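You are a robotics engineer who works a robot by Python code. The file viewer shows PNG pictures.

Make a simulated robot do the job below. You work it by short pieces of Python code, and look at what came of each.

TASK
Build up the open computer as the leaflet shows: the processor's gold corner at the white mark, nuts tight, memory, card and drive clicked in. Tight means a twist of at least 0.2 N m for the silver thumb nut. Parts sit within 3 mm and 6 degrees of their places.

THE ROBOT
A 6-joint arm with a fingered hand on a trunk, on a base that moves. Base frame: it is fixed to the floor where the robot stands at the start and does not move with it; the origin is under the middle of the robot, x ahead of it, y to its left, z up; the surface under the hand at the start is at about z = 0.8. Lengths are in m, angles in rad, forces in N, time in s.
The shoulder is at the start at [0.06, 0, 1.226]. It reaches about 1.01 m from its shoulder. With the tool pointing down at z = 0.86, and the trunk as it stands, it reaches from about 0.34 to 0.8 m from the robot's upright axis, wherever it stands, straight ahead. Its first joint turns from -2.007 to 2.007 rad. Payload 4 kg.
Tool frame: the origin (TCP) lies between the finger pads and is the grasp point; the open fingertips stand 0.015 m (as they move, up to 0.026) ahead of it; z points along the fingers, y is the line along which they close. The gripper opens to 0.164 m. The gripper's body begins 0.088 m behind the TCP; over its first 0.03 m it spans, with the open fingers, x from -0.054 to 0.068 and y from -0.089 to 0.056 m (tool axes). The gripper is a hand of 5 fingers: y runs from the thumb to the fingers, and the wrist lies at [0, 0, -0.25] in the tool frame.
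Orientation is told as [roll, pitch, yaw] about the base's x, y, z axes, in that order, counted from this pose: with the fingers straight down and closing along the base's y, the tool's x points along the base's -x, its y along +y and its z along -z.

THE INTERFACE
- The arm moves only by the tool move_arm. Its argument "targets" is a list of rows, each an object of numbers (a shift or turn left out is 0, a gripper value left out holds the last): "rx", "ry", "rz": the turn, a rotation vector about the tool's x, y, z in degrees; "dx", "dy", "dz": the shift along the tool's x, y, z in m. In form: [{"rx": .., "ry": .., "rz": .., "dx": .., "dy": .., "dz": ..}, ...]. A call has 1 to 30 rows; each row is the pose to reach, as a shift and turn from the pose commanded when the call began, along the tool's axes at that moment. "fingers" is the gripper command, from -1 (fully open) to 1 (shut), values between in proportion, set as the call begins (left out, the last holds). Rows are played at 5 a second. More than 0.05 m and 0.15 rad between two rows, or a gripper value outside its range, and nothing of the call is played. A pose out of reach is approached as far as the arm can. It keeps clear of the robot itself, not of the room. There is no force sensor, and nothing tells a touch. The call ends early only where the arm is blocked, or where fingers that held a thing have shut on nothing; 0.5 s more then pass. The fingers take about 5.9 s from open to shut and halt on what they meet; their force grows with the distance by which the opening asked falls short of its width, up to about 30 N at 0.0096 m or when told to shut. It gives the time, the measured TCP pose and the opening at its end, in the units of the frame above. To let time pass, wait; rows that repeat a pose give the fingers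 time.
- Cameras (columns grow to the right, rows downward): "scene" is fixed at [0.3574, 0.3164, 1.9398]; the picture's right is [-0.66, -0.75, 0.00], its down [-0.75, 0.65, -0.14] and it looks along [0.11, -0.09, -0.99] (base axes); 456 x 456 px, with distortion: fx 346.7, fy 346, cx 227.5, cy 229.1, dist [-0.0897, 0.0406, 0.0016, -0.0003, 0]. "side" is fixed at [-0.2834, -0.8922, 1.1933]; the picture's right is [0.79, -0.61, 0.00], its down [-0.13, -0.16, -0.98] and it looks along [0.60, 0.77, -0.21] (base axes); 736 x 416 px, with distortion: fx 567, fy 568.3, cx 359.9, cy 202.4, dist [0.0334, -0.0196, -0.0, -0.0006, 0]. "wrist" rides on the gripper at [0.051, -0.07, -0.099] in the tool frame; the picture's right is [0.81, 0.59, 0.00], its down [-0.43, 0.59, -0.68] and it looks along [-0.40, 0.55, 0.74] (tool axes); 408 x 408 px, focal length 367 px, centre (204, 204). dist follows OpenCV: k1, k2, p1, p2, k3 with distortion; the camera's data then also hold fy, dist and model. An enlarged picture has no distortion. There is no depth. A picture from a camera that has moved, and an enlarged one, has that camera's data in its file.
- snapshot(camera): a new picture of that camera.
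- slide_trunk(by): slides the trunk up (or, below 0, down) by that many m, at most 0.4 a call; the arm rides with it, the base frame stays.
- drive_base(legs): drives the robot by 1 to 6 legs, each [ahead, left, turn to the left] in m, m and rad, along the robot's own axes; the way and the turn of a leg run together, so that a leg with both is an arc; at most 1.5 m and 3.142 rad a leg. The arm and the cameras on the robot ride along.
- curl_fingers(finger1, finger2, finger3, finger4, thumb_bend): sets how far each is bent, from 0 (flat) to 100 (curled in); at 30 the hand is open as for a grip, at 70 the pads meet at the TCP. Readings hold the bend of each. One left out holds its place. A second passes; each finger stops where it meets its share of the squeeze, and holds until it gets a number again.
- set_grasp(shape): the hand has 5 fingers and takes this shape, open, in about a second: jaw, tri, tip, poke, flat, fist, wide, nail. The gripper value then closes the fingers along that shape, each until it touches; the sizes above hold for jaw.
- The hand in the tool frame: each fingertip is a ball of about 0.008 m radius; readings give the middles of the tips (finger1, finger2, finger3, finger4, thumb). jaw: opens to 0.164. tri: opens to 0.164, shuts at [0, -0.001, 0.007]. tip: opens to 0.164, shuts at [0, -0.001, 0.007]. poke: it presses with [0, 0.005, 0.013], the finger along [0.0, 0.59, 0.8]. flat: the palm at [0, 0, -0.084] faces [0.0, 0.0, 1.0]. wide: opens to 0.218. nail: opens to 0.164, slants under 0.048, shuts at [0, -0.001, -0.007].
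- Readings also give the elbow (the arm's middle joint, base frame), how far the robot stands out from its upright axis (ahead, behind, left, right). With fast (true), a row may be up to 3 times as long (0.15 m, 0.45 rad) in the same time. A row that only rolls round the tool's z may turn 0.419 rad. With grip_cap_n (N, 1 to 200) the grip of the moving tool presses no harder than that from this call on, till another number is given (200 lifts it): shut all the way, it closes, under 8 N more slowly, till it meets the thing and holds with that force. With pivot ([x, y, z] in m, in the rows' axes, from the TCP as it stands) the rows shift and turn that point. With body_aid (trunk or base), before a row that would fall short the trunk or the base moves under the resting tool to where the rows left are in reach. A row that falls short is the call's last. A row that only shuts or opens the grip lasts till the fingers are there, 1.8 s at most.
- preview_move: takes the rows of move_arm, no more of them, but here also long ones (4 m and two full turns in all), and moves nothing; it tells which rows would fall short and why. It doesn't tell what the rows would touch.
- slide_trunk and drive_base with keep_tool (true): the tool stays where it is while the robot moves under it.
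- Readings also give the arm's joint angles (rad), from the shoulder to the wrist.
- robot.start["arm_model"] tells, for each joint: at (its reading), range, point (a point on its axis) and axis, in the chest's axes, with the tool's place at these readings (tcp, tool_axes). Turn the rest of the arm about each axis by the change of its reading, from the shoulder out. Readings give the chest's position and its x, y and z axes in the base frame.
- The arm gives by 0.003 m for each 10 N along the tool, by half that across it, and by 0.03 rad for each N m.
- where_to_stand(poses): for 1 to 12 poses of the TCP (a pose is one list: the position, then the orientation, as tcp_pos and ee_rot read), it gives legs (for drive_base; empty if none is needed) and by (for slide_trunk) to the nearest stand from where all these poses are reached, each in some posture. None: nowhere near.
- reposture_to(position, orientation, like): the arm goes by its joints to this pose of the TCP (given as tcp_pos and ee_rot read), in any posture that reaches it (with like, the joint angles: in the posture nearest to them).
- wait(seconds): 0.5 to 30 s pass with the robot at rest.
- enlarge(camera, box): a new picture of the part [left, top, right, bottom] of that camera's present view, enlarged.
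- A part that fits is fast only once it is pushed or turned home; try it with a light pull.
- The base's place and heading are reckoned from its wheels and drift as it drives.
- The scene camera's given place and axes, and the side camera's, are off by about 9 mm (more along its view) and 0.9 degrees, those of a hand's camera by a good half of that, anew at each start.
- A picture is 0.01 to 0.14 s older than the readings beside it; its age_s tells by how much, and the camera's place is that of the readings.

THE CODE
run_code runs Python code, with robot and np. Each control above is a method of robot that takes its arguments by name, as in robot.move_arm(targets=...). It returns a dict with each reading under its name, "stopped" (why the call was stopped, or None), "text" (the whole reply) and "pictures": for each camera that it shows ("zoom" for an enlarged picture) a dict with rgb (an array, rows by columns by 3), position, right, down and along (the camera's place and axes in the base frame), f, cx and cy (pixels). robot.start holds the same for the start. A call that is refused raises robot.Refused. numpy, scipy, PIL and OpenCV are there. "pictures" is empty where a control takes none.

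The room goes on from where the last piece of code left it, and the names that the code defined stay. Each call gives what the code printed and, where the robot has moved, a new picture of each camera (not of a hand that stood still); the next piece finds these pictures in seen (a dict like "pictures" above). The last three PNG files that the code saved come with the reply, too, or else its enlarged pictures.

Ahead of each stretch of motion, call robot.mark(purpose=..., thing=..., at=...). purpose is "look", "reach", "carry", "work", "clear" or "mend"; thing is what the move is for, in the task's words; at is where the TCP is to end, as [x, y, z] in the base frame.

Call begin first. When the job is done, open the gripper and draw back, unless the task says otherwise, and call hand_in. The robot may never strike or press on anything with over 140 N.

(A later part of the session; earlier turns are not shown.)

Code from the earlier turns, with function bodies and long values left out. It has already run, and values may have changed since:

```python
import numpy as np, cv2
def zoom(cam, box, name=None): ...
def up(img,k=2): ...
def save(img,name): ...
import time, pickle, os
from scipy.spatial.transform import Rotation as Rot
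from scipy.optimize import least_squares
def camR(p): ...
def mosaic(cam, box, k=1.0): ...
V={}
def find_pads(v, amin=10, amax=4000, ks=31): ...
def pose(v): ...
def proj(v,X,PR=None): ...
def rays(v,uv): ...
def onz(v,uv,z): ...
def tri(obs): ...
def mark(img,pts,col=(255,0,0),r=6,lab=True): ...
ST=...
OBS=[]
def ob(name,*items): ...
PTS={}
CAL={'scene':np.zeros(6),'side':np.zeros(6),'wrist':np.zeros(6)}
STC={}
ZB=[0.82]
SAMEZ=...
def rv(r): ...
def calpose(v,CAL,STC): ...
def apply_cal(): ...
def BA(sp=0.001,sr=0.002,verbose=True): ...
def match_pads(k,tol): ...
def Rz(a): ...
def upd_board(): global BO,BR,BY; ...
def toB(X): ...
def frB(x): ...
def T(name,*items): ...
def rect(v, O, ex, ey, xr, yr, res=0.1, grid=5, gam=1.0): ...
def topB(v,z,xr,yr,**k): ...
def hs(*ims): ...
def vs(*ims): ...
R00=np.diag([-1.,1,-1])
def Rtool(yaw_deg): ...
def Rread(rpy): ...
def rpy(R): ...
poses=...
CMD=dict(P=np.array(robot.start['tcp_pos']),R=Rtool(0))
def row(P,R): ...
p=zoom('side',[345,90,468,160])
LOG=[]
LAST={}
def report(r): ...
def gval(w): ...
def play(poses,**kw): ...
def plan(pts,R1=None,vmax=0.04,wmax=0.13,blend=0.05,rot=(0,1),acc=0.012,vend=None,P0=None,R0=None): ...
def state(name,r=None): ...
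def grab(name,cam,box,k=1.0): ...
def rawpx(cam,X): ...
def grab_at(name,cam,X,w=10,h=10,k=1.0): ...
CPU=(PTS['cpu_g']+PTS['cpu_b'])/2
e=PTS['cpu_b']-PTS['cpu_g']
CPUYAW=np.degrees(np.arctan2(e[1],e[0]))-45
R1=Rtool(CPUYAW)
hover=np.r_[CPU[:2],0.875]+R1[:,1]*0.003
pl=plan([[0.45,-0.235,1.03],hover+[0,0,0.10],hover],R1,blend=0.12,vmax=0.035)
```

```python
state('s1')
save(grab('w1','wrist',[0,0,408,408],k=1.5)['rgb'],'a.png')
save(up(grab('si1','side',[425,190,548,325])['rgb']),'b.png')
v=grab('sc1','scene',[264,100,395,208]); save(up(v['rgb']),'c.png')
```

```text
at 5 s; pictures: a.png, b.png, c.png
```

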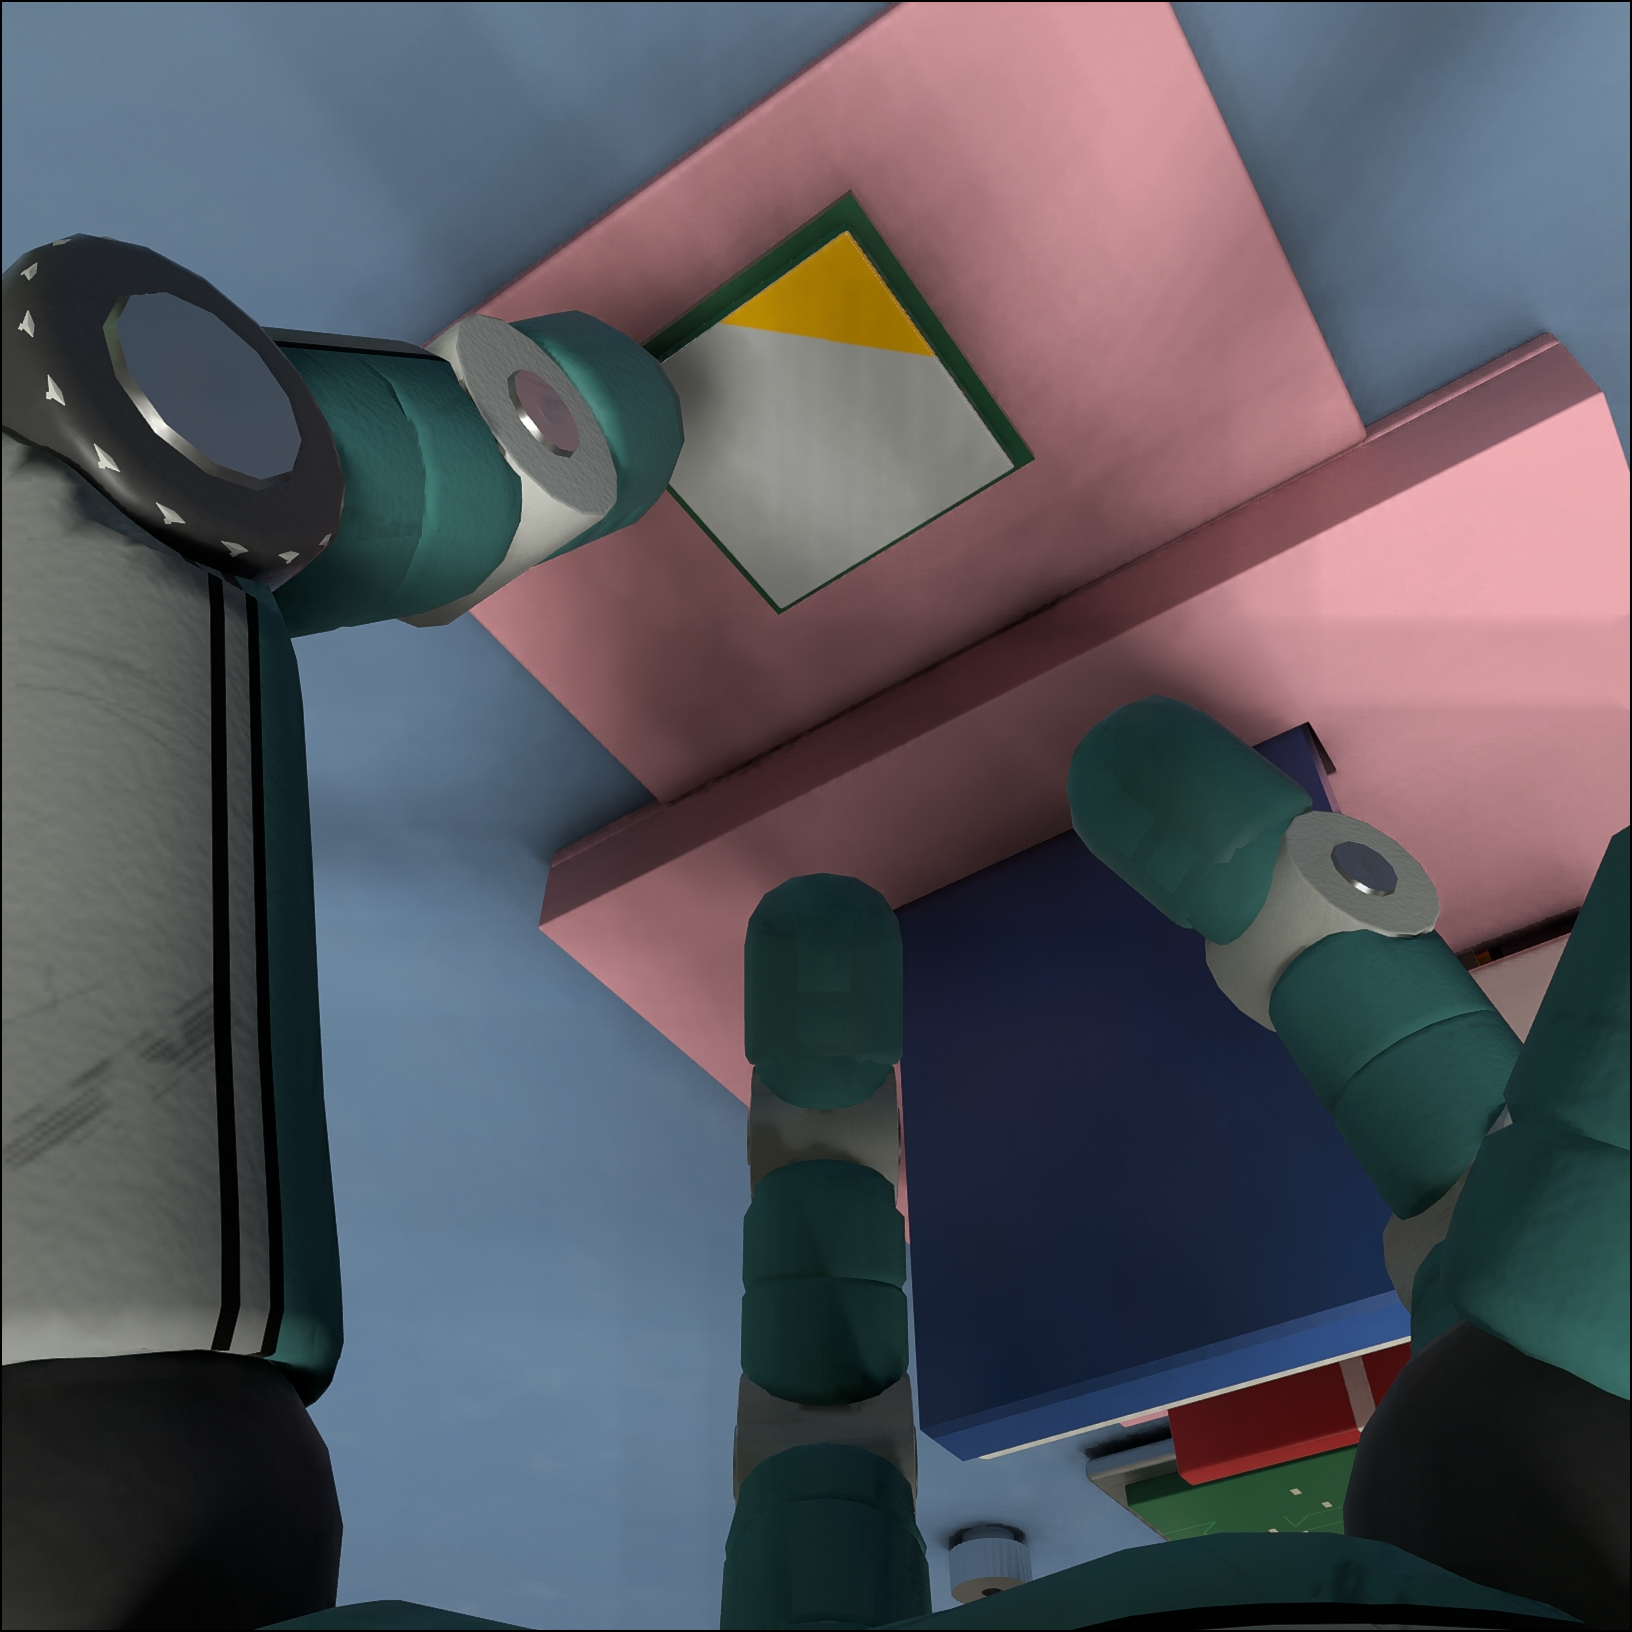

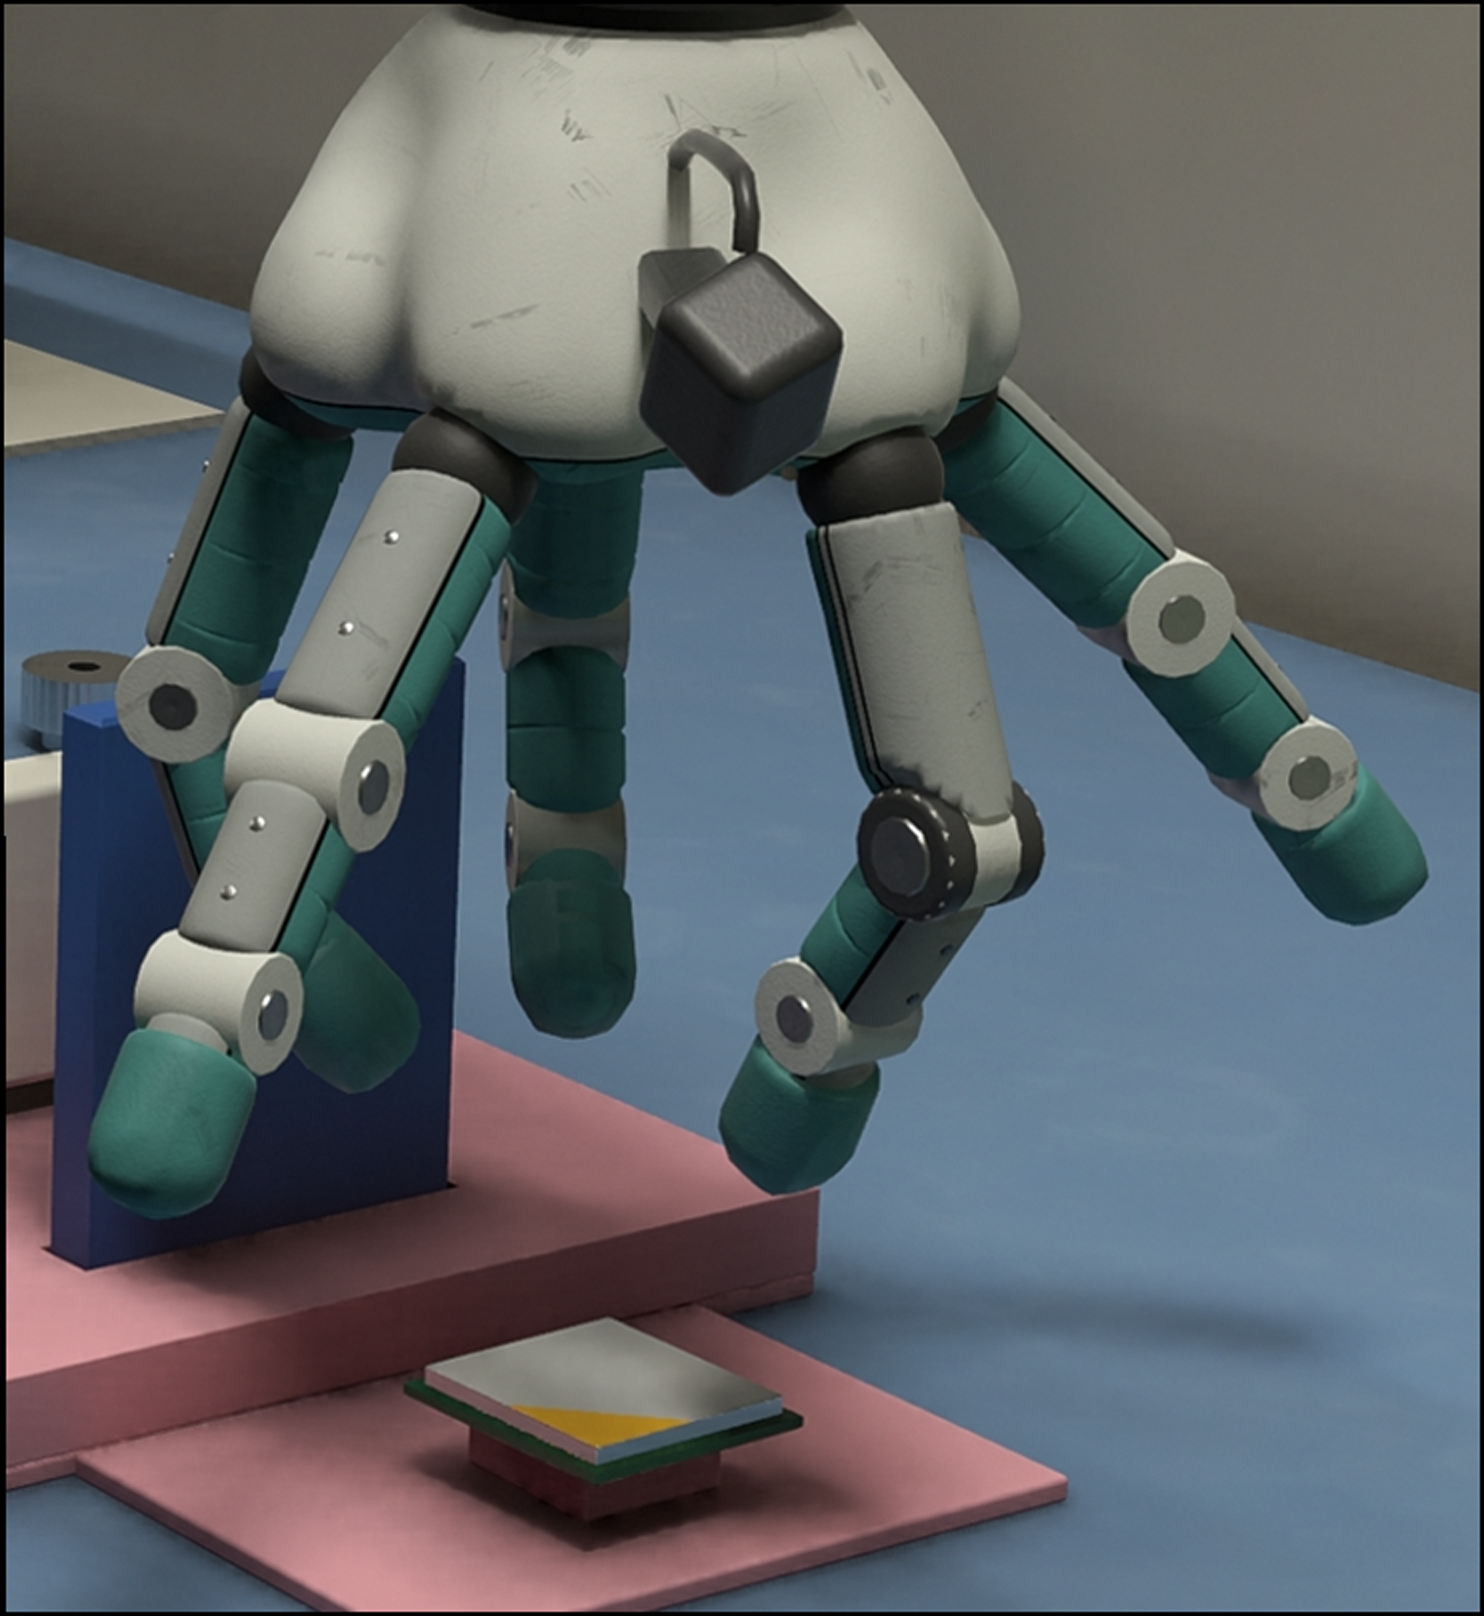

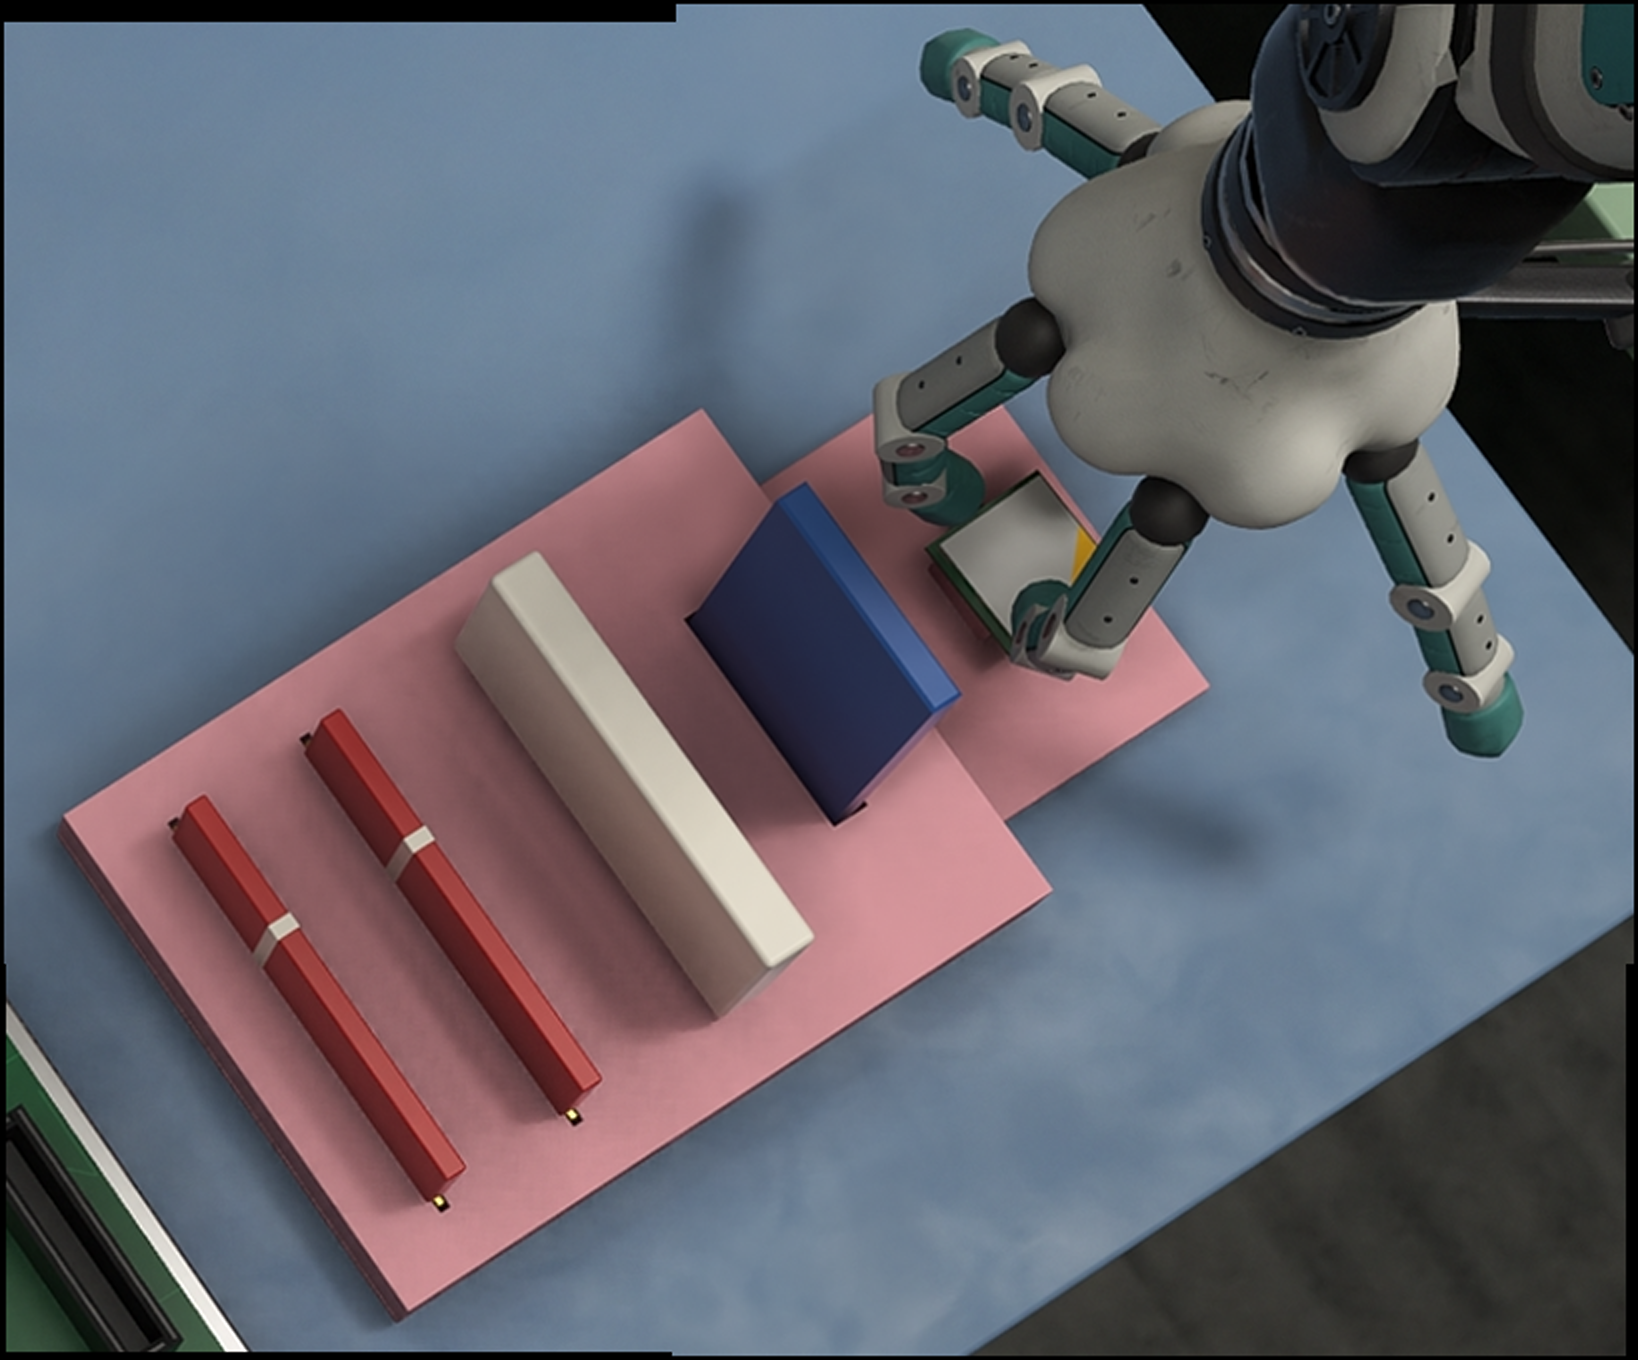

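```python
ob('cpu_g',('w1',847,231,1)); ob('cpu_a',('w1',1014,467,1)); ob('cpu_b',('w1',781,608,1))
ob('foam1',('w1',1603,393,1)); ob('foam2',('w1',539,927,1))
ob('cpu_sa',('w1',1033,461,1),('sc_p2',1519-912,499,2),('side_cpu',577,423,2))
ob('cpu_sb',('w1',778,614,1),('sc_p2',1437-912,395,2))
ob('drv_f',('w1',1306,726,1),('si1',91,1269,2))
ob('drv3',('w1',963,1461,1),('sc1',779,500,2))
ob('b_c4',('w1',1127,1501,1))
ob('nut2',('w1',993,1594,1))
BA(sp=0.001,sr=0.003,verbose=False)
V['w1']['pads']=find_pads(V['w1']); print(match_pads('w1',5))
BA(sp=0.001,sr=0.003); upd_board()
# nominal mount from the given camera data
def tool_read(st):
    s=ST[st]; return s['tcp'],s['R']@MR.T
Ms=[Rread(s['rot']).T@s['R'] for s in ST.values()]; print(Ms[0],Ms[1])
a=np.radians(36); rt=np.array([np.cos(a),np.sin(a),0]); hz=np.array([-np.sin(a),np.cos(a),0]); el=np.arcsin(np.mean([m[2,2] for m in Ms]))
al=hz*np.cos(el)+np.array([0,0,1])*np.sin(el); MR=np.c_[rt,np.cross(al,rt),al]; print(MR,np.degrees(el))
for k,s in ST.items(): print(tool_read(k)[1].T@(s['P']-s['tcp']))
def tool(st):
    t,R=tool_read(st); s=STC.get(st,np.zeros(6)); return t+s[:3],rv(s[3:])@R
def draw_tips(v,st,k=1,rad=0.008):
    t,R=tool(st); X=ST[st]['tips']@R.T+t; im=up(v['rgb'],k).copy(); P,Rc=pose(v)
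    for x in X:
        d=x-P
        if d@Rc[:,2]<0.03: continue
        d/=np.linalg.norm(d); a=np.cross(d,[0.3,0.2,1]); a/=np.linalg.norm(a); b=np.cross(d,a); th=np.linspace(0,2*np.pi,60)[:,None]
        q=proj(v,x+rad*(a*np.cos(th)+b*np.sin(th)))*k-.5
        cv2.polylines(im,[np.round(q*8).astype(np.int32)],True,(255,255,0),1,cv2.LINE_AA,3)
    return im
print(tool('s1')[0],rpy(tool('s1')[1]))
save(draw_tips(V['w1'],'s1')[150:1200,400:1500],'a.png'); save(hs(draw_tips(V['si1'],'s1',2)[650:1300],draw_tips(V['si0h'],'s0',1)[500:]),'b.png'); save(draw_tips(V['sc1'],'s1',2)[:800,800:],'c.png')
```

```text
2
scene [-0.0039  0.0044  0.0038 -0.002  -0.0012 -0.0029] sd [0.0041 0.0037 0.0047 0.0021 0.0018 0.0029]
side [-0.0007  0.0046 -0.0026  0.0059 -0.0038  0.0015] sd [0.0037 0.0036 0.0049 0.0004 0.0029 0.0007]
wrist [-0.0014  0.0009 -0.0066 -0.0033 -0.0008  0.0019] sd [0.0029 0.003  0.0044 0.0022 0.0029 0.0028]
zb 0.8147879327372969 0.004096778829256224
s0 [-0.0583 -0.2962  0.0688 -0.372  -0.0631 -0.3864]
s1 [ 0.1205  0.1703  0.0998  1.288  -0.3585 -0.1365]
sc_b1 7 rms 0.23 max 0.47 b_trix; side_board 10 rms 0.25 max 0.38 foam3; w_sock 5 rms 0.54 max 0.92 b_trix; sc_b2 2 rms 0.32 max 0.34 b_c4; w0 32 rms 0.28 max 1.51 b_c4; sc_nut1 1 rms 0.23 max 0.23 nut1; sc0 36 rms 0.07 max 0.32 nut2; side_parts 4 rms 0.33 max 0.48 foam1; w_nut 1 rms 0.53 max 0.53 nut2; sc_cool 2 rms 0.15 max 0.21 hole2; side_cool 2 rms 0.27 max 0.30 hole2; sc_p2 10 rms 0.45 max 0.80 cpu_sb; side_cpu 6 rms 0.37 max 0.69 cpu_sa; sc_p1 1 rms 0.20 max 0.20 foam3; si0 23 rms 0.06 max 0.12 b_p00; w1 13 rms 1.62 max 5.07 b_c4; si1 1 rms 0.82 max 0.82 drv_f; sc1 1 rms 0.21 max 0.21 drv3; 
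[[ 0.8085 -0.4328 -0.3989]
 [ 0.5885  0.5941  0.5484]
 [-0.0004 -0.6781  0.735 ]] [[ 0.8078 -0.4328 -0.4001]
 [ 0.5894  0.5954  0.546 ]
 [ 0.0019 -0.6769  0.7361]]
[[ 0.809  -0.4323 -0.3982]
 [ 0.5878  0.5951  0.5481]
 [ 0.     -0.6775  0.7355]] 47.352442724373184
[ 0.0496 -0.071  -0.0981]
[ 0.0505 -0.0694 -0.0998]
[ 0.4318 -0.2831  0.8752] [-0.0266 -0.0173 -5.5658]
Traceback (most recent call last):
  File "code15", line 32, in <module>
    save(draw_tips(V['w1'],'s1')[150:1200,400:1500],'a.png'); save(hs(draw_tips(V['si1'],'s1',2)[650:1300],draw_tips(V['si0h'],'s0',1)[500:]),'b.png'); save(draw_tips(V['sc1'],'s1',2)[:800,800:],'c.png')
                                                                                                           ~~~~~~~~~^^^^^^^^^^^^^^^^^^
  File "code15", line 23, in draw_tips
    t,R=tool(st); X=ST[st]['tips']@R.T+t; im=up(v['rgb'],k).copy(); P,Rc=pose(v)
                    ~~~~~~^^^^^^^^
KeyError: 'tips'
at 5 s; pictures: a.png
```

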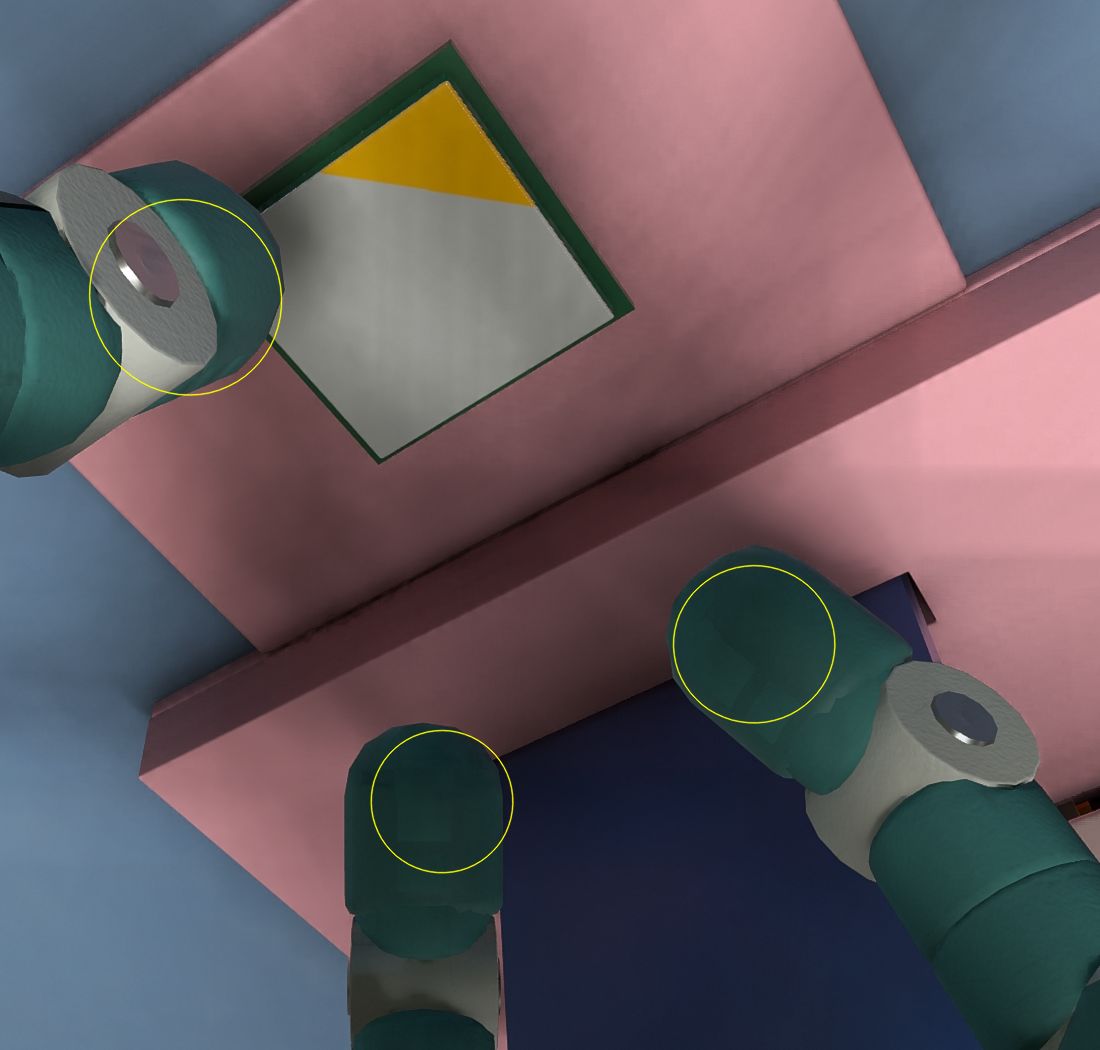

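```python
ST['s0']['tips']=np.array(robot.start['fingertips'])
MP=np.array([0.051,-0.0702,-0.099])
def tool_read(st):
    s=ST[st]; R=s['R']@MR.T; return s['P']-R@MP,R
for k in ST: ST[k].setdefault('tcp_r',ST[k]['tcp']); ST[k]['tcp']=tool_read(k)[0]; print(k,ST[k]['tcp'],ST[k]['tcp_r'],rpy(tool_read(k)[1]))
_state=state
def state(name,r=None):
    _state(name,r); s=ST[name]; s['tcp_r']=s['tcp']; t,R=tool_read(name); s['tcp']=t
    print(name,'cam-derived tcp',t,'rpy',np.round(rpy(R),2),'| minus cmd',np.round((t-CMD['P'])*1e3,1),np.round(np.degrees(Rot.from_matrix(R@CMD['R'].T).as_rotvec()),2))
AZ={1:108,2:36,3:-36,4:-108,5:180}
def fdir(f): a=np.radians(AZ[f]); return np.array([np.sin(a),np.cos(a),0]),np.array([np.cos(a),-np.sin(a),0])
HOBS=[]
def hob(v,st,k,*items):
    for f,n,u,w in items:
        t,R=tool_read(st); er,et=fdir(f); sg=np.sign((pose(V[v])[0]-t)@(R@et))
        HOBS.append((v,st,f,n,sg,np.array([u,w])/k))
hob('si1','s1',2,(2,'g2',172,706),(1,'f2',373,789),(1,'f3',272,1014),(5,'g2',899,856),(5,'g3',793,1020),(4,'f2',1182,619),(4,'f3',1309,778))
hob('sc1','s1',2,(4,'f2',1024,117),(4,'f3',964,86),(3,'g2',909,450),(3,'g3',914,497),(1,'f2',1420,607),(1,'f3',1450,692))
hob('w1','s1',1,(5,'g2',208,385),(5,'g3',546,411),(2,'g3',1365,866))
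hob('si0h','s0',1,(2,'o2',163,612.5),(2,'o3',133,703),(1,'o2',283,619),(1,'o3',262,717),(5,'o2',502,618),(5,'o3',527,716),(4,'o2',576,610),(4,'o3',601,700.5))
hob('sc0','s0',1,(3,'o2',944,540),(3,'o3',911,571),(1,'o2',1286,615),(1,'o3',1294,656),(4,'o2',1034,346),(4,'o3',1014,360))
HP=dict(g2r=.066,g2z=-.039,g3r=.046,g3z=-.011,f2r=.083,f2z=-.052,f3r=.105,f3z=-.027,o2r=.077,o2z=-.047,o3r=.087,o3z=-.015,w2=.011,w3=.010,wt2=.013,wt3=.010)
HZ=[None]   # (param, value) that fixes the gauge along the tool
def BA(sp=0.0007,sr=0.002,verbose=True):
    names=sorted({o[0] for o in OBS}); sts=sorted({V[o[1]]['st'] for o in OBS if V[o[1]]['cam']=='wrist'})
    for n in names:
        if n not in PTS:
            o=[(V[v],uv) for m,v,uv in OBS if m==n]
            PTS[n]=onz(o[0][0],o[0][1],ZB[0])[0] if n.startswith('b_') else tri(o)[0]
    ix={n:i for i,n in enumerate(names)}; byv={}
    for n,v,uv in OBS: byv.setdefault(v,[]).append((ix[n],uv,(0.2 if n.startswith('b_p') else 0.6)*(2.5 if V[v]['cam']=='wrist' else 1),n))
    byv={v:(np.array([a[0] for a in l]),np.array([a[1] for a in l]),np.array([a[2] for a in l])[:,None],[a[3] for a in l]) for v,l in byv.items()}
    isb=np.array([n.startswith('b_') for n in names]); hk=list(HP); o1=19+6*len(sts); o2=o1+len(hk)
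    x0=np.r_[CAL['scene'],CAL['side'],CAL['wrist'],ZB,np.ravel([STC.get(s,np.zeros(6)) for s in sts]),[HP[k] for k in hk],np.ravel([PTS[n] for n in names])]
    def un(x): return dict(scene=x[:6],side=x[6:12],wrist=x[12:18]),x[18],{s:x[19+6*i:25+6*i] for i,s in enumerate(sts)},dict(zip(hk,x[o1:o2])),x[o2:].reshape(-1,3)
    pr=np.array([.006,.006,.010,.009,.009,.009]); TR={s:tool_read(s) for s in sts}; FD={f:fdir(f) for f in AZ}
    vs_=set(byv)|{h[0] for h in HOBS}
    def hres(PR,S,H):
        TT={s:(TR[s][0]+S[s][:3],rv(S[s][3:])@TR[s][1]) for s in {h[1] for h in HOBS}}; r=[]
        for v,st,f,n,sg,uv in HOBS:
            er,et=FD[f]; x=er*H[n+'r']+et*sg*H[('wt' if f==5 else 'w')+n[-1]]+np.array([0,0,H[n+'z']])
            r.append((proj(V[v],TT[st][1]@x+TT[st][0],PR[v])[0]-uv)/(4 if V[v]['cam']=='wrist' else 0.8))
        for n,u in (('g3',824),('g2',825)):
            x=FD[3][0]*H[n+'r']+np.array([0,0,H[n+'z']]); r.append([(proj(V['w1'],TT['s1'][1]@x+TT['s1'][0],PR['w1'])[0,0]-u)/2,0])
        return np.array(r)
    def res(x):
        C,zb,S,H,X=un(x); r=[]; PR={v:calpose(V[v],C,S) for v in vs_}
        for v,(i,uv,sg,_) in byv.items(): r.append(((proj(V[v],X[i],PR[v])-uv)/sg).ravel())
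        r+= [C['scene']/pr,C['side']/pr,C['wrist']/(pr*.6),(X[isb,2]-zb)/3e-5]
        for s in S.values(): r+=[s[:3]/sp,s[3:]/sr]
        r.append(np.array([(X[ix[a],2]-X[ix[b],2])/1e-4 for a,b in SAMEZ]))
        r.append(hres(PR,S,H).ravel())
        if HZ[0]: r.append([(H[HZ[0][0]]-HZ[0][1])/2e-4])
        return np.concatenate(r)
    sol=least_squares(res,x0,x_scale=1e-3,loss='soft_l1',f_scale=2.5,max_nfev=40)
    C,zb,S,H,X=un(sol.x); CAL.update(C); ZB[0]=zb; STC.update(S); HP.update(H)
    for n in names: PTS[n]=X[ix[n]]
    apply_cal(); upd_board()
    if verbose:
        sd=np.sqrt(np.diag(np.linalg.pinv(sol.jac.T@sol.jac)))
        for j,k in enumerate(['scene','side','wrist']): print(k,CAL[k],'sd',sd[6*j:6*j+6])
        print('zb',zb,sd[18],'board',toB(PTS['b_c3'])-toB(PTS['b_c2']),BO,np.degrees(BY))
        for s in sts: print(s,STC[s]*1e3)
        print({k:round(v*1e3,1) for k,v in HP.items()}); print(np.round(np.linalg.norm(hres({v:pose(V[v]) for v in vs_},S,H),axis=1),1))
        for v,(i,uv,sg,nn) in byv.items():
            e=np.linalg.norm(proj(V[v],X[i])-uv,axis=1)
            if e.max()>1: print(v,len(e),'rms %.2f max %.2f %s'%(np.sqrt((e**2).mean()),e.max(),nn[e.argmax()]),end='; ')
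        print()
OBS[:]=[o for o in OBS if not (o[0]=='b_c4' and o[1]=='w1')]
t=time.time(); BA(); print(time.time()-t)
save(draw_tips(V['w1'],'s1')[150:1200,400:1500],'a.png'); save(vs(draw_tips(V['si1'],'s1',2)[650:1300],draw_tips(V['si0h'],'s0',2)[1300:]),'b.png')
```

```text
s0 [0.5197 0.0068 1.1083] [0.5183 0.0076 1.1092] [-0.0652  0.1039 -0.052 ]
s1 [ 0.4322 -0.2825  0.8759] [ 0.4317 -0.2833  0.8751] [-0.102  -0.004  -5.5579]
scene [-0.005   0.006   0.0037 -0.0017 -0.0015 -0.0032] sd [0.0014 0.0014 0.0041 0.0008 0.0011 0.0015]
side [-0.0016  0.0049 -0.0024  0.0058 -0.0039  0.0015] sd [0.0018 0.0035 0.0028 0.0003 0.0015 0.0004]
wrist [-0.0009  0.0015 -0.0051 -0.0032  0.0008  0.0032] sd [0.0002 0.0024 0.0026 0.0012 0.0013 0.0011]
zb 0.8139886824737047 0.003656440995751093 board [212.2732 282.1075   0.0001] [0.4961 0.1676 0.814 ] -7.7866179749133835
s0 [ 0.0375 -0.2707  0.1174 -1.3108 -0.9267 -0.0386]
s1 [ 0.0072  0.1785 -0.0291  0.2583 -0.507   0.1011]
{'g2r': np.float64(62.9), 'g2z': np.float64(-38.8), 'g3r': np.float64(45.0), 'g3z': np.float64(-10.7), 'f2r': np.float64(82.5), 'f2z': np.float64(-51.8), 'f3r': np.float64(104.8), 'f3z': np.float64(-26.6), 'o2r': np.float64(74.5), 'o2z': np.float64(-44.5), 'o3r': np.float64(85.9), 'o3z': np.float64(-12.7), 'w2': np.float64(8.7), 'w3': np.float64(8.3), 'wt2': np.float64(9.3), 'wt3': np.float64(8.7)}
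[ 3.9  0.4  2.   1.4  1.5  0.8  0.8  0.1  1.1  2.  16.6  1.   1.3  2.5  2.2 10.9  1.8  2.5  0.9  0.7  1.3  0.4  1.   2.   0.9  0.6  1.4  2.8  1.8  1.8  0.2
  0.5]
w_sock 5 rms 0.69 max 1.10 b_trix; w1 12 rms 1.01 max 2.19 drv_f; 
3.0340938568115234
at 5 s; pictures: a.png, b.png
```

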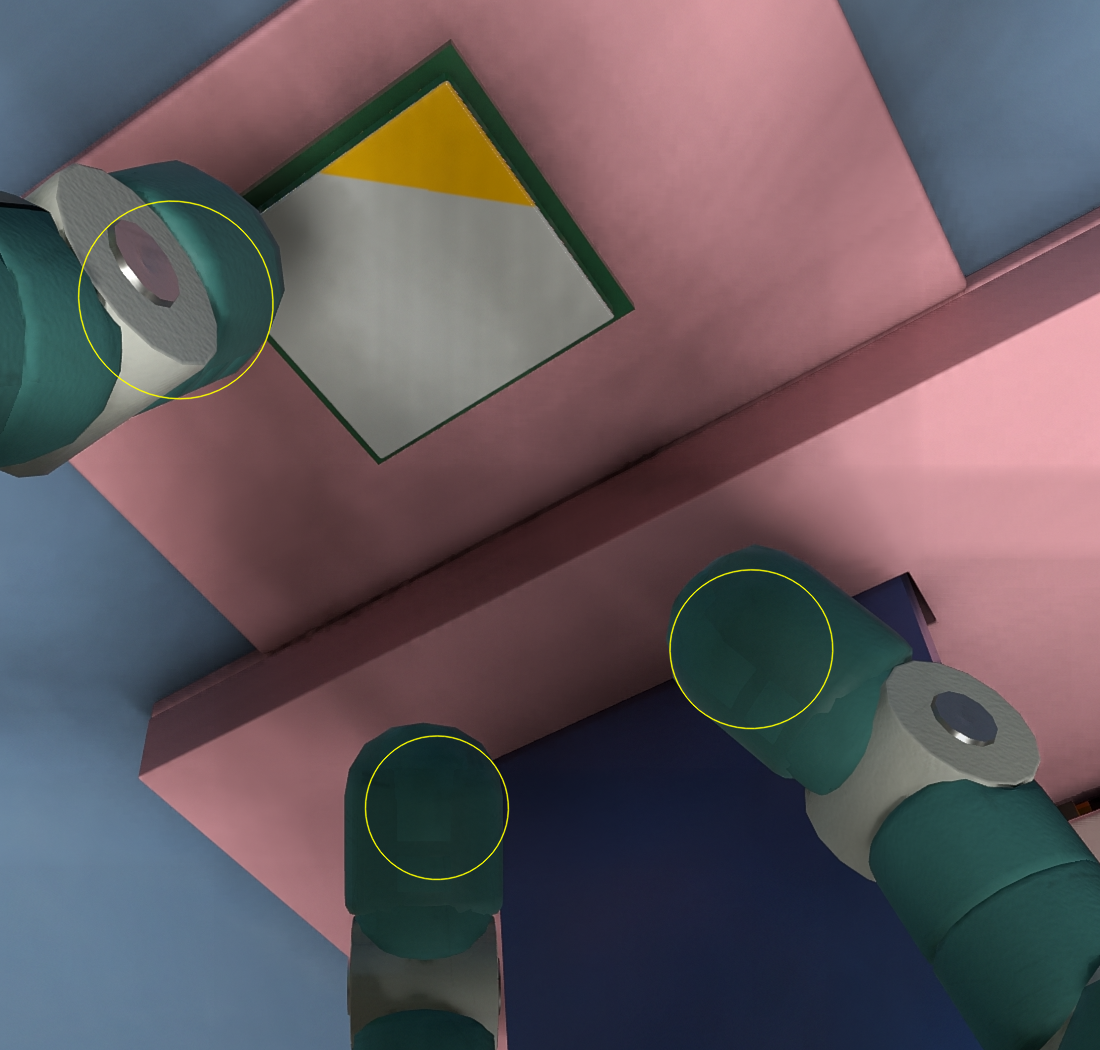

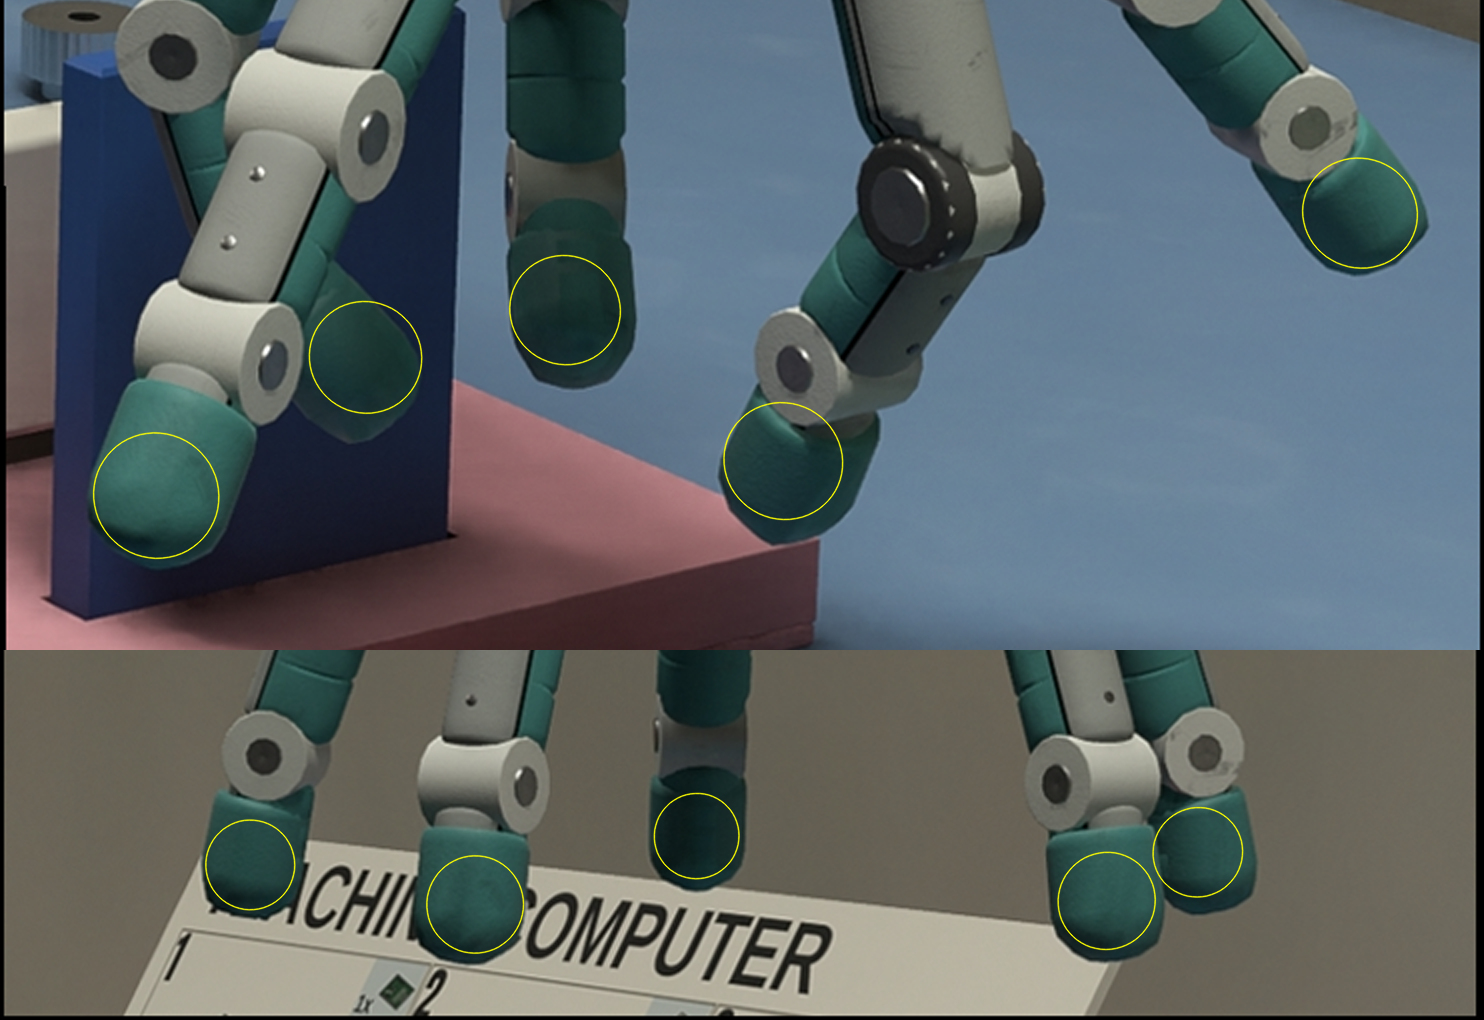

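```python
HOBS[:]=[(v,st,f,('t'+n[1] if (f==5 and n[0]=='g') else n),sg,uv) for v,st,f,n,sg,uv in HOBS]
HP.update(t2r=.063,t2z=-.039,t3r=.045,t3z=-.011)
BA()
def fplane(v,st,f,xr,zr,**k):
    t,R=tool(st); er,et=fdir(f); return rect(v,t,R@er,-R[:,2],xr,(-zr[1],-zr[0]),**k)
save(hs(fplane(V['si1'],'s1',2,(20,80),(-50,25),gam=.6),fplane(V['si1'],'s1',4,(70,135),(-65,10),gam=.6),fplane(V['si0h'],'s0',2,(60,105),(-55,20),gam=.6)),'a.png')
```

```text
scene [-0.0059  0.005   0.0036 -0.0025 -0.0005 -0.0028] sd [0.0014 0.0013 0.0041 0.0007 0.0011 0.0015]
side [-0.002   0.0048 -0.0024  0.0058 -0.0036  0.0015] sd [0.0017 0.0035 0.0028 0.0003 0.0015 0.0004]
wrist [-0.0008  0.0013 -0.0055 -0.0031  0.0003  0.0037] sd [0.0002 0.0024 0.0026 0.0012 0.0012 0.0011]
zb 0.814179512129271 0.003650632585512649 board [212.2177 282.0969   0.0002] [0.4959 0.1674 0.8142] -7.810455839303265
s0 [ 0.1682 -0.2459  0.0282 -0.7998 -0.8435  0.3055]
s1 [-0.135   0.1504  0.0574  0.6234 -0.5075  0.2066]
{'g2r': np.float64(62.1), 'g2z': np.float64(-38.6), 'g3r': np.float64(50.5), 'g3z': np.float64(-6.3), 'f2r': np.float64(82.5), 'f2z': np.float64(-51.9), 'f3r': np.float64(104.9), 'f3z': np.float64(-26.6), 'o2r': np.float64(74.6), 'o2z': np.float64(-44.7), 'o3r': np.float64(85.9), 'o3z': np.float64(-12.9), 'w2': np.float64(8.5), 'w3': np.float64(7.9), 'wt2': np.float64(10.1), 'wt3': np.float64(8.8), 't2r': np.float64(63.7), 't2z': np.float64(-39.4), 't3r': np.float64(44.7), 't3z': np.float64(-10.9)}
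[0.2 0.5 1.  0.  0.1 0.7 0.5 0.1 0.9 0.8 0.7 0.8 1.1 0.  0.1 1.1 1.6 1.7 0.9 0.4 0.3 0.3 1.3 1.7 0.5 0.4 1.  2.8 1.9 2.3 0.1 0.4]
w_sock 5 rms 0.66 max 1.10 b_trix; w1 12 rms 0.94 max 2.06 drv_f;
at 5 s; pictures: a.png
```

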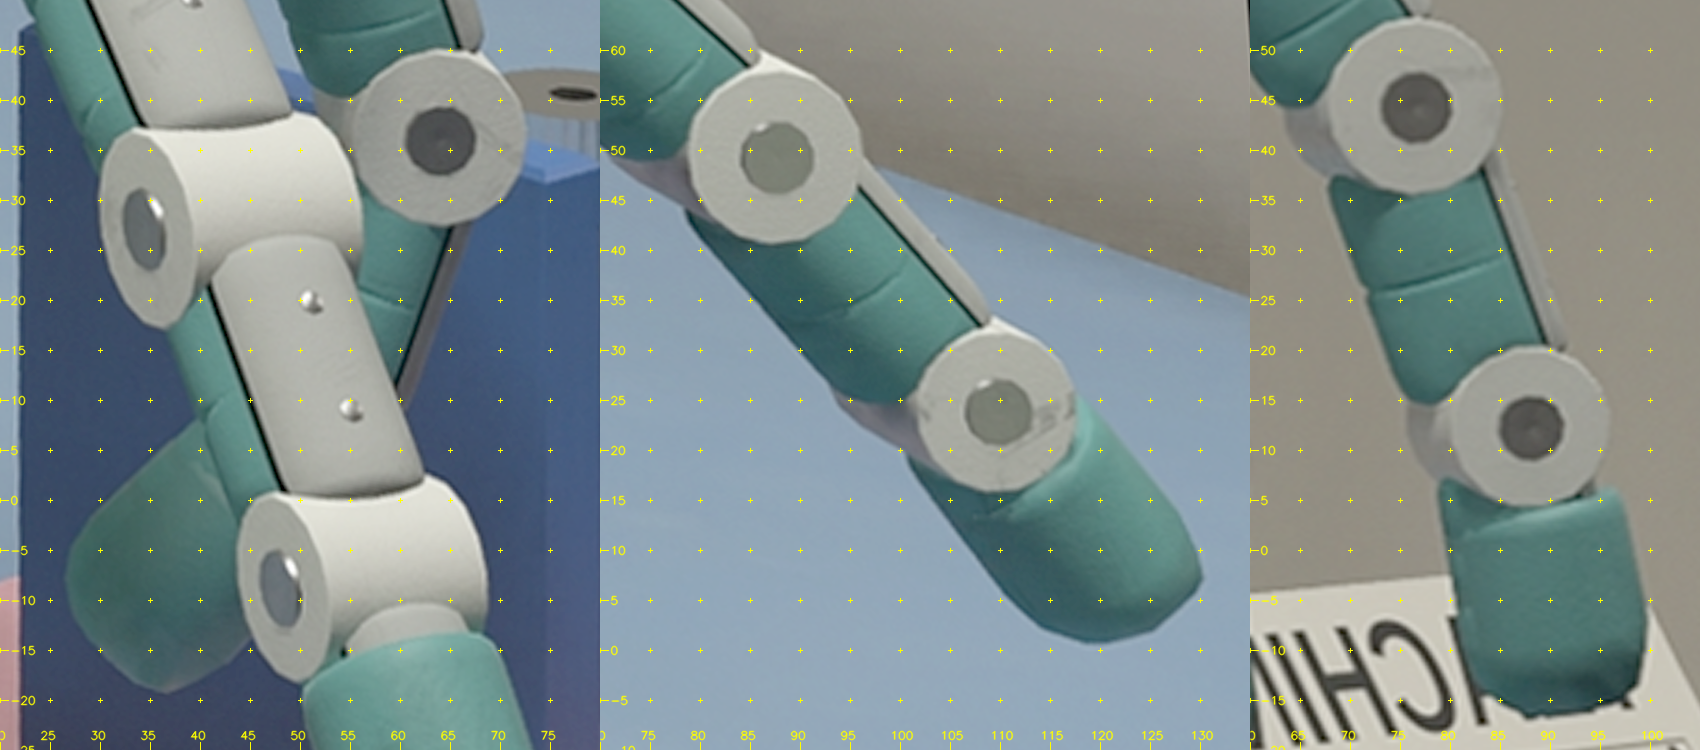

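```python
HZ[0]=('t3z',-0.0119); BA()
CPU=(PTS['cpu_g']+PTS['cpu_b'])/2
e=PTS['cpu_b']-PTS['cpu_g']; CPUYAW=np.degrees(np.arctan2(e[1],e[0]))-45; print(CPU,CPUYAW,PTS['cpu_sa'],PTS['cpu_sb'],np.linalg.norm(PTS['cpu_sa']-PTS['cpu_sb']))
Rc=Rz(np.radians(CPUYAW))
save(hs(rect(V['w1'],np.r_[CPU[:2],PTS['cpu_sa'][2]],Rc[:,0],Rc[:,1],(-27,27),(-27,27),res=0.075),rect(V['si1'],CPU-Rc[:,1]*0.020,Rc[:,0],Rc[:,2],(-27,27),(-22,10),res=0.075)),'a.png')
def corr(st,P,R):
    # commanded pose that brings the true tool to (P,R), from the state st
    t,Rt=tool(st); s=ST[st]; return s['cP']+(np.array(P)-t), s['cR']@Rt.T@R
R1=Rtool(CPUYAW); G=np.r_[CPU[:2],PTS['cpu_sa'][2]+0.0068+0.0018]+R1[:,1]*0.0034
Pc,Rc=corr('s1',G,R1); print(G,Pc,rpy(Rc))
robot.mark(purpose='reach',thing='processor',at=[float(a) for a in G])
r=play(plan([Pc],Rc,vmax=0.015,acc=0.006))
state('s2')
save(grab('w2','wrist',[60,60,348,348],k=1.5)['rgb'],'b.png')
save(up(grab_at('si2','side',CPU)['rgb']),'c.png')
```

```text
scene [-0.0059  0.0048  0.0027 -0.0025 -0.0005 -0.0028] sd [0.0014 0.0012 0.0026 0.0007 0.0011 0.0015]
side [-0.002   0.0039 -0.0025  0.0059 -0.0036  0.0015] sd [0.0017 0.0007 0.0028 0.0003 0.0015 0.0004]
wrist [-0.0008  0.002  -0.0062 -0.0031  0.0003  0.0037] sd [0.0002 0.0004 0.0005 0.0012 0.0012 0.0011]
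zb 0.8151791522961699 0.0007787568908170977 board [212.201  282.075    0.0002] [0.4959 0.1674 0.8152] -7.810464389665153
s0 [ 0.1636 -0.2578  0.015  -0.8099 -0.8395  0.3072]
s1 [-0.1324  0.1616  0.0546  0.635  -0.5091  0.2076]
{'g2r': np.float64(62.1), 'g2z': np.float64(-39.6), 'g3r': np.float64(50.5), 'g3z': np.float64(-7.2), 'f2r': np.float64(82.5), 'f2z': np.float64(-52.9), 'f3r': np.float64(104.9), 'f3z': np.float64(-27.6), 'o2r': np.float64(74.6), 'o2z': np.float64(-45.7), 'o3r': np.float64(85.9), 'o3z': np.float64(-13.9), 'w2': np.float64(8.5), 'w3': np.float64(7.9), 'wt2': np.float64(10.1), 'wt3': np.float64(8.8), 't2r': np.float64(63.7), 't2z': np.float64(-40.4), 't3r': np.float64(44.7), 't3z': np.float64(-11.9)}
[0.2 0.5 1.  0.  0.1 0.7 0.5 0.1 0.9 0.8 0.7 0.8 1.1 0.  0.1 1.1 1.6 1.7 0.9 0.4 0.3 0.3 1.3 1.7 0.5 0.4 1.  2.8 1.9 2.3 0.1 0.4]
w_sock 5 rms 0.66 max 1.10 b_trix; w1 12 rms 0.94 max 2.05 drv_f; 
[ 0.4314 -0.2852  0.8199] -5.807210174091246 [ 0.4138 -0.2631  0.8171] [ 0.453  -0.2674  0.817 ] 0.039474349797881086
[ 0.4317 -0.2818  0.8257] [ 0.4314 -0.282   0.8248] [ 0.0629  0.0298 -5.9938]
t 6.8 stopped None tcp [0.4316, -0.2829, 0.8247] rot [ 0.    0.   -5.96] | read-cmd mm [ 0.2 -0.9 -0.1] deg [-0.07 -0.02  0.04]
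  grip 0.0535 [0.0, 57.0, 57.0, 0.0, 57.0] q [0.653, 0.817, 0.0, 1.957, -0.002, 0.367, -2.117] chest [0.0016, -0.0002, 1.2266]
  tips [[113.1, -36.2, -10.7], [20.5, 27.8, 5.9], [-19.0, 28.7, 6.1], [-113.2, -36.7, -10.1], [-0.2, -34.9, 6.8]]
s2 cam-derived tcp [ 0.4322 -0.2835  0.8243] rpy [-0.06  0.07 -6.03] | minus cmd [ 0.8 -1.6 -0.5] [-0.12  0.05 -0.03]
at 7 s; pictures: scene, wrist, side, a.png, b.png, c.png
```

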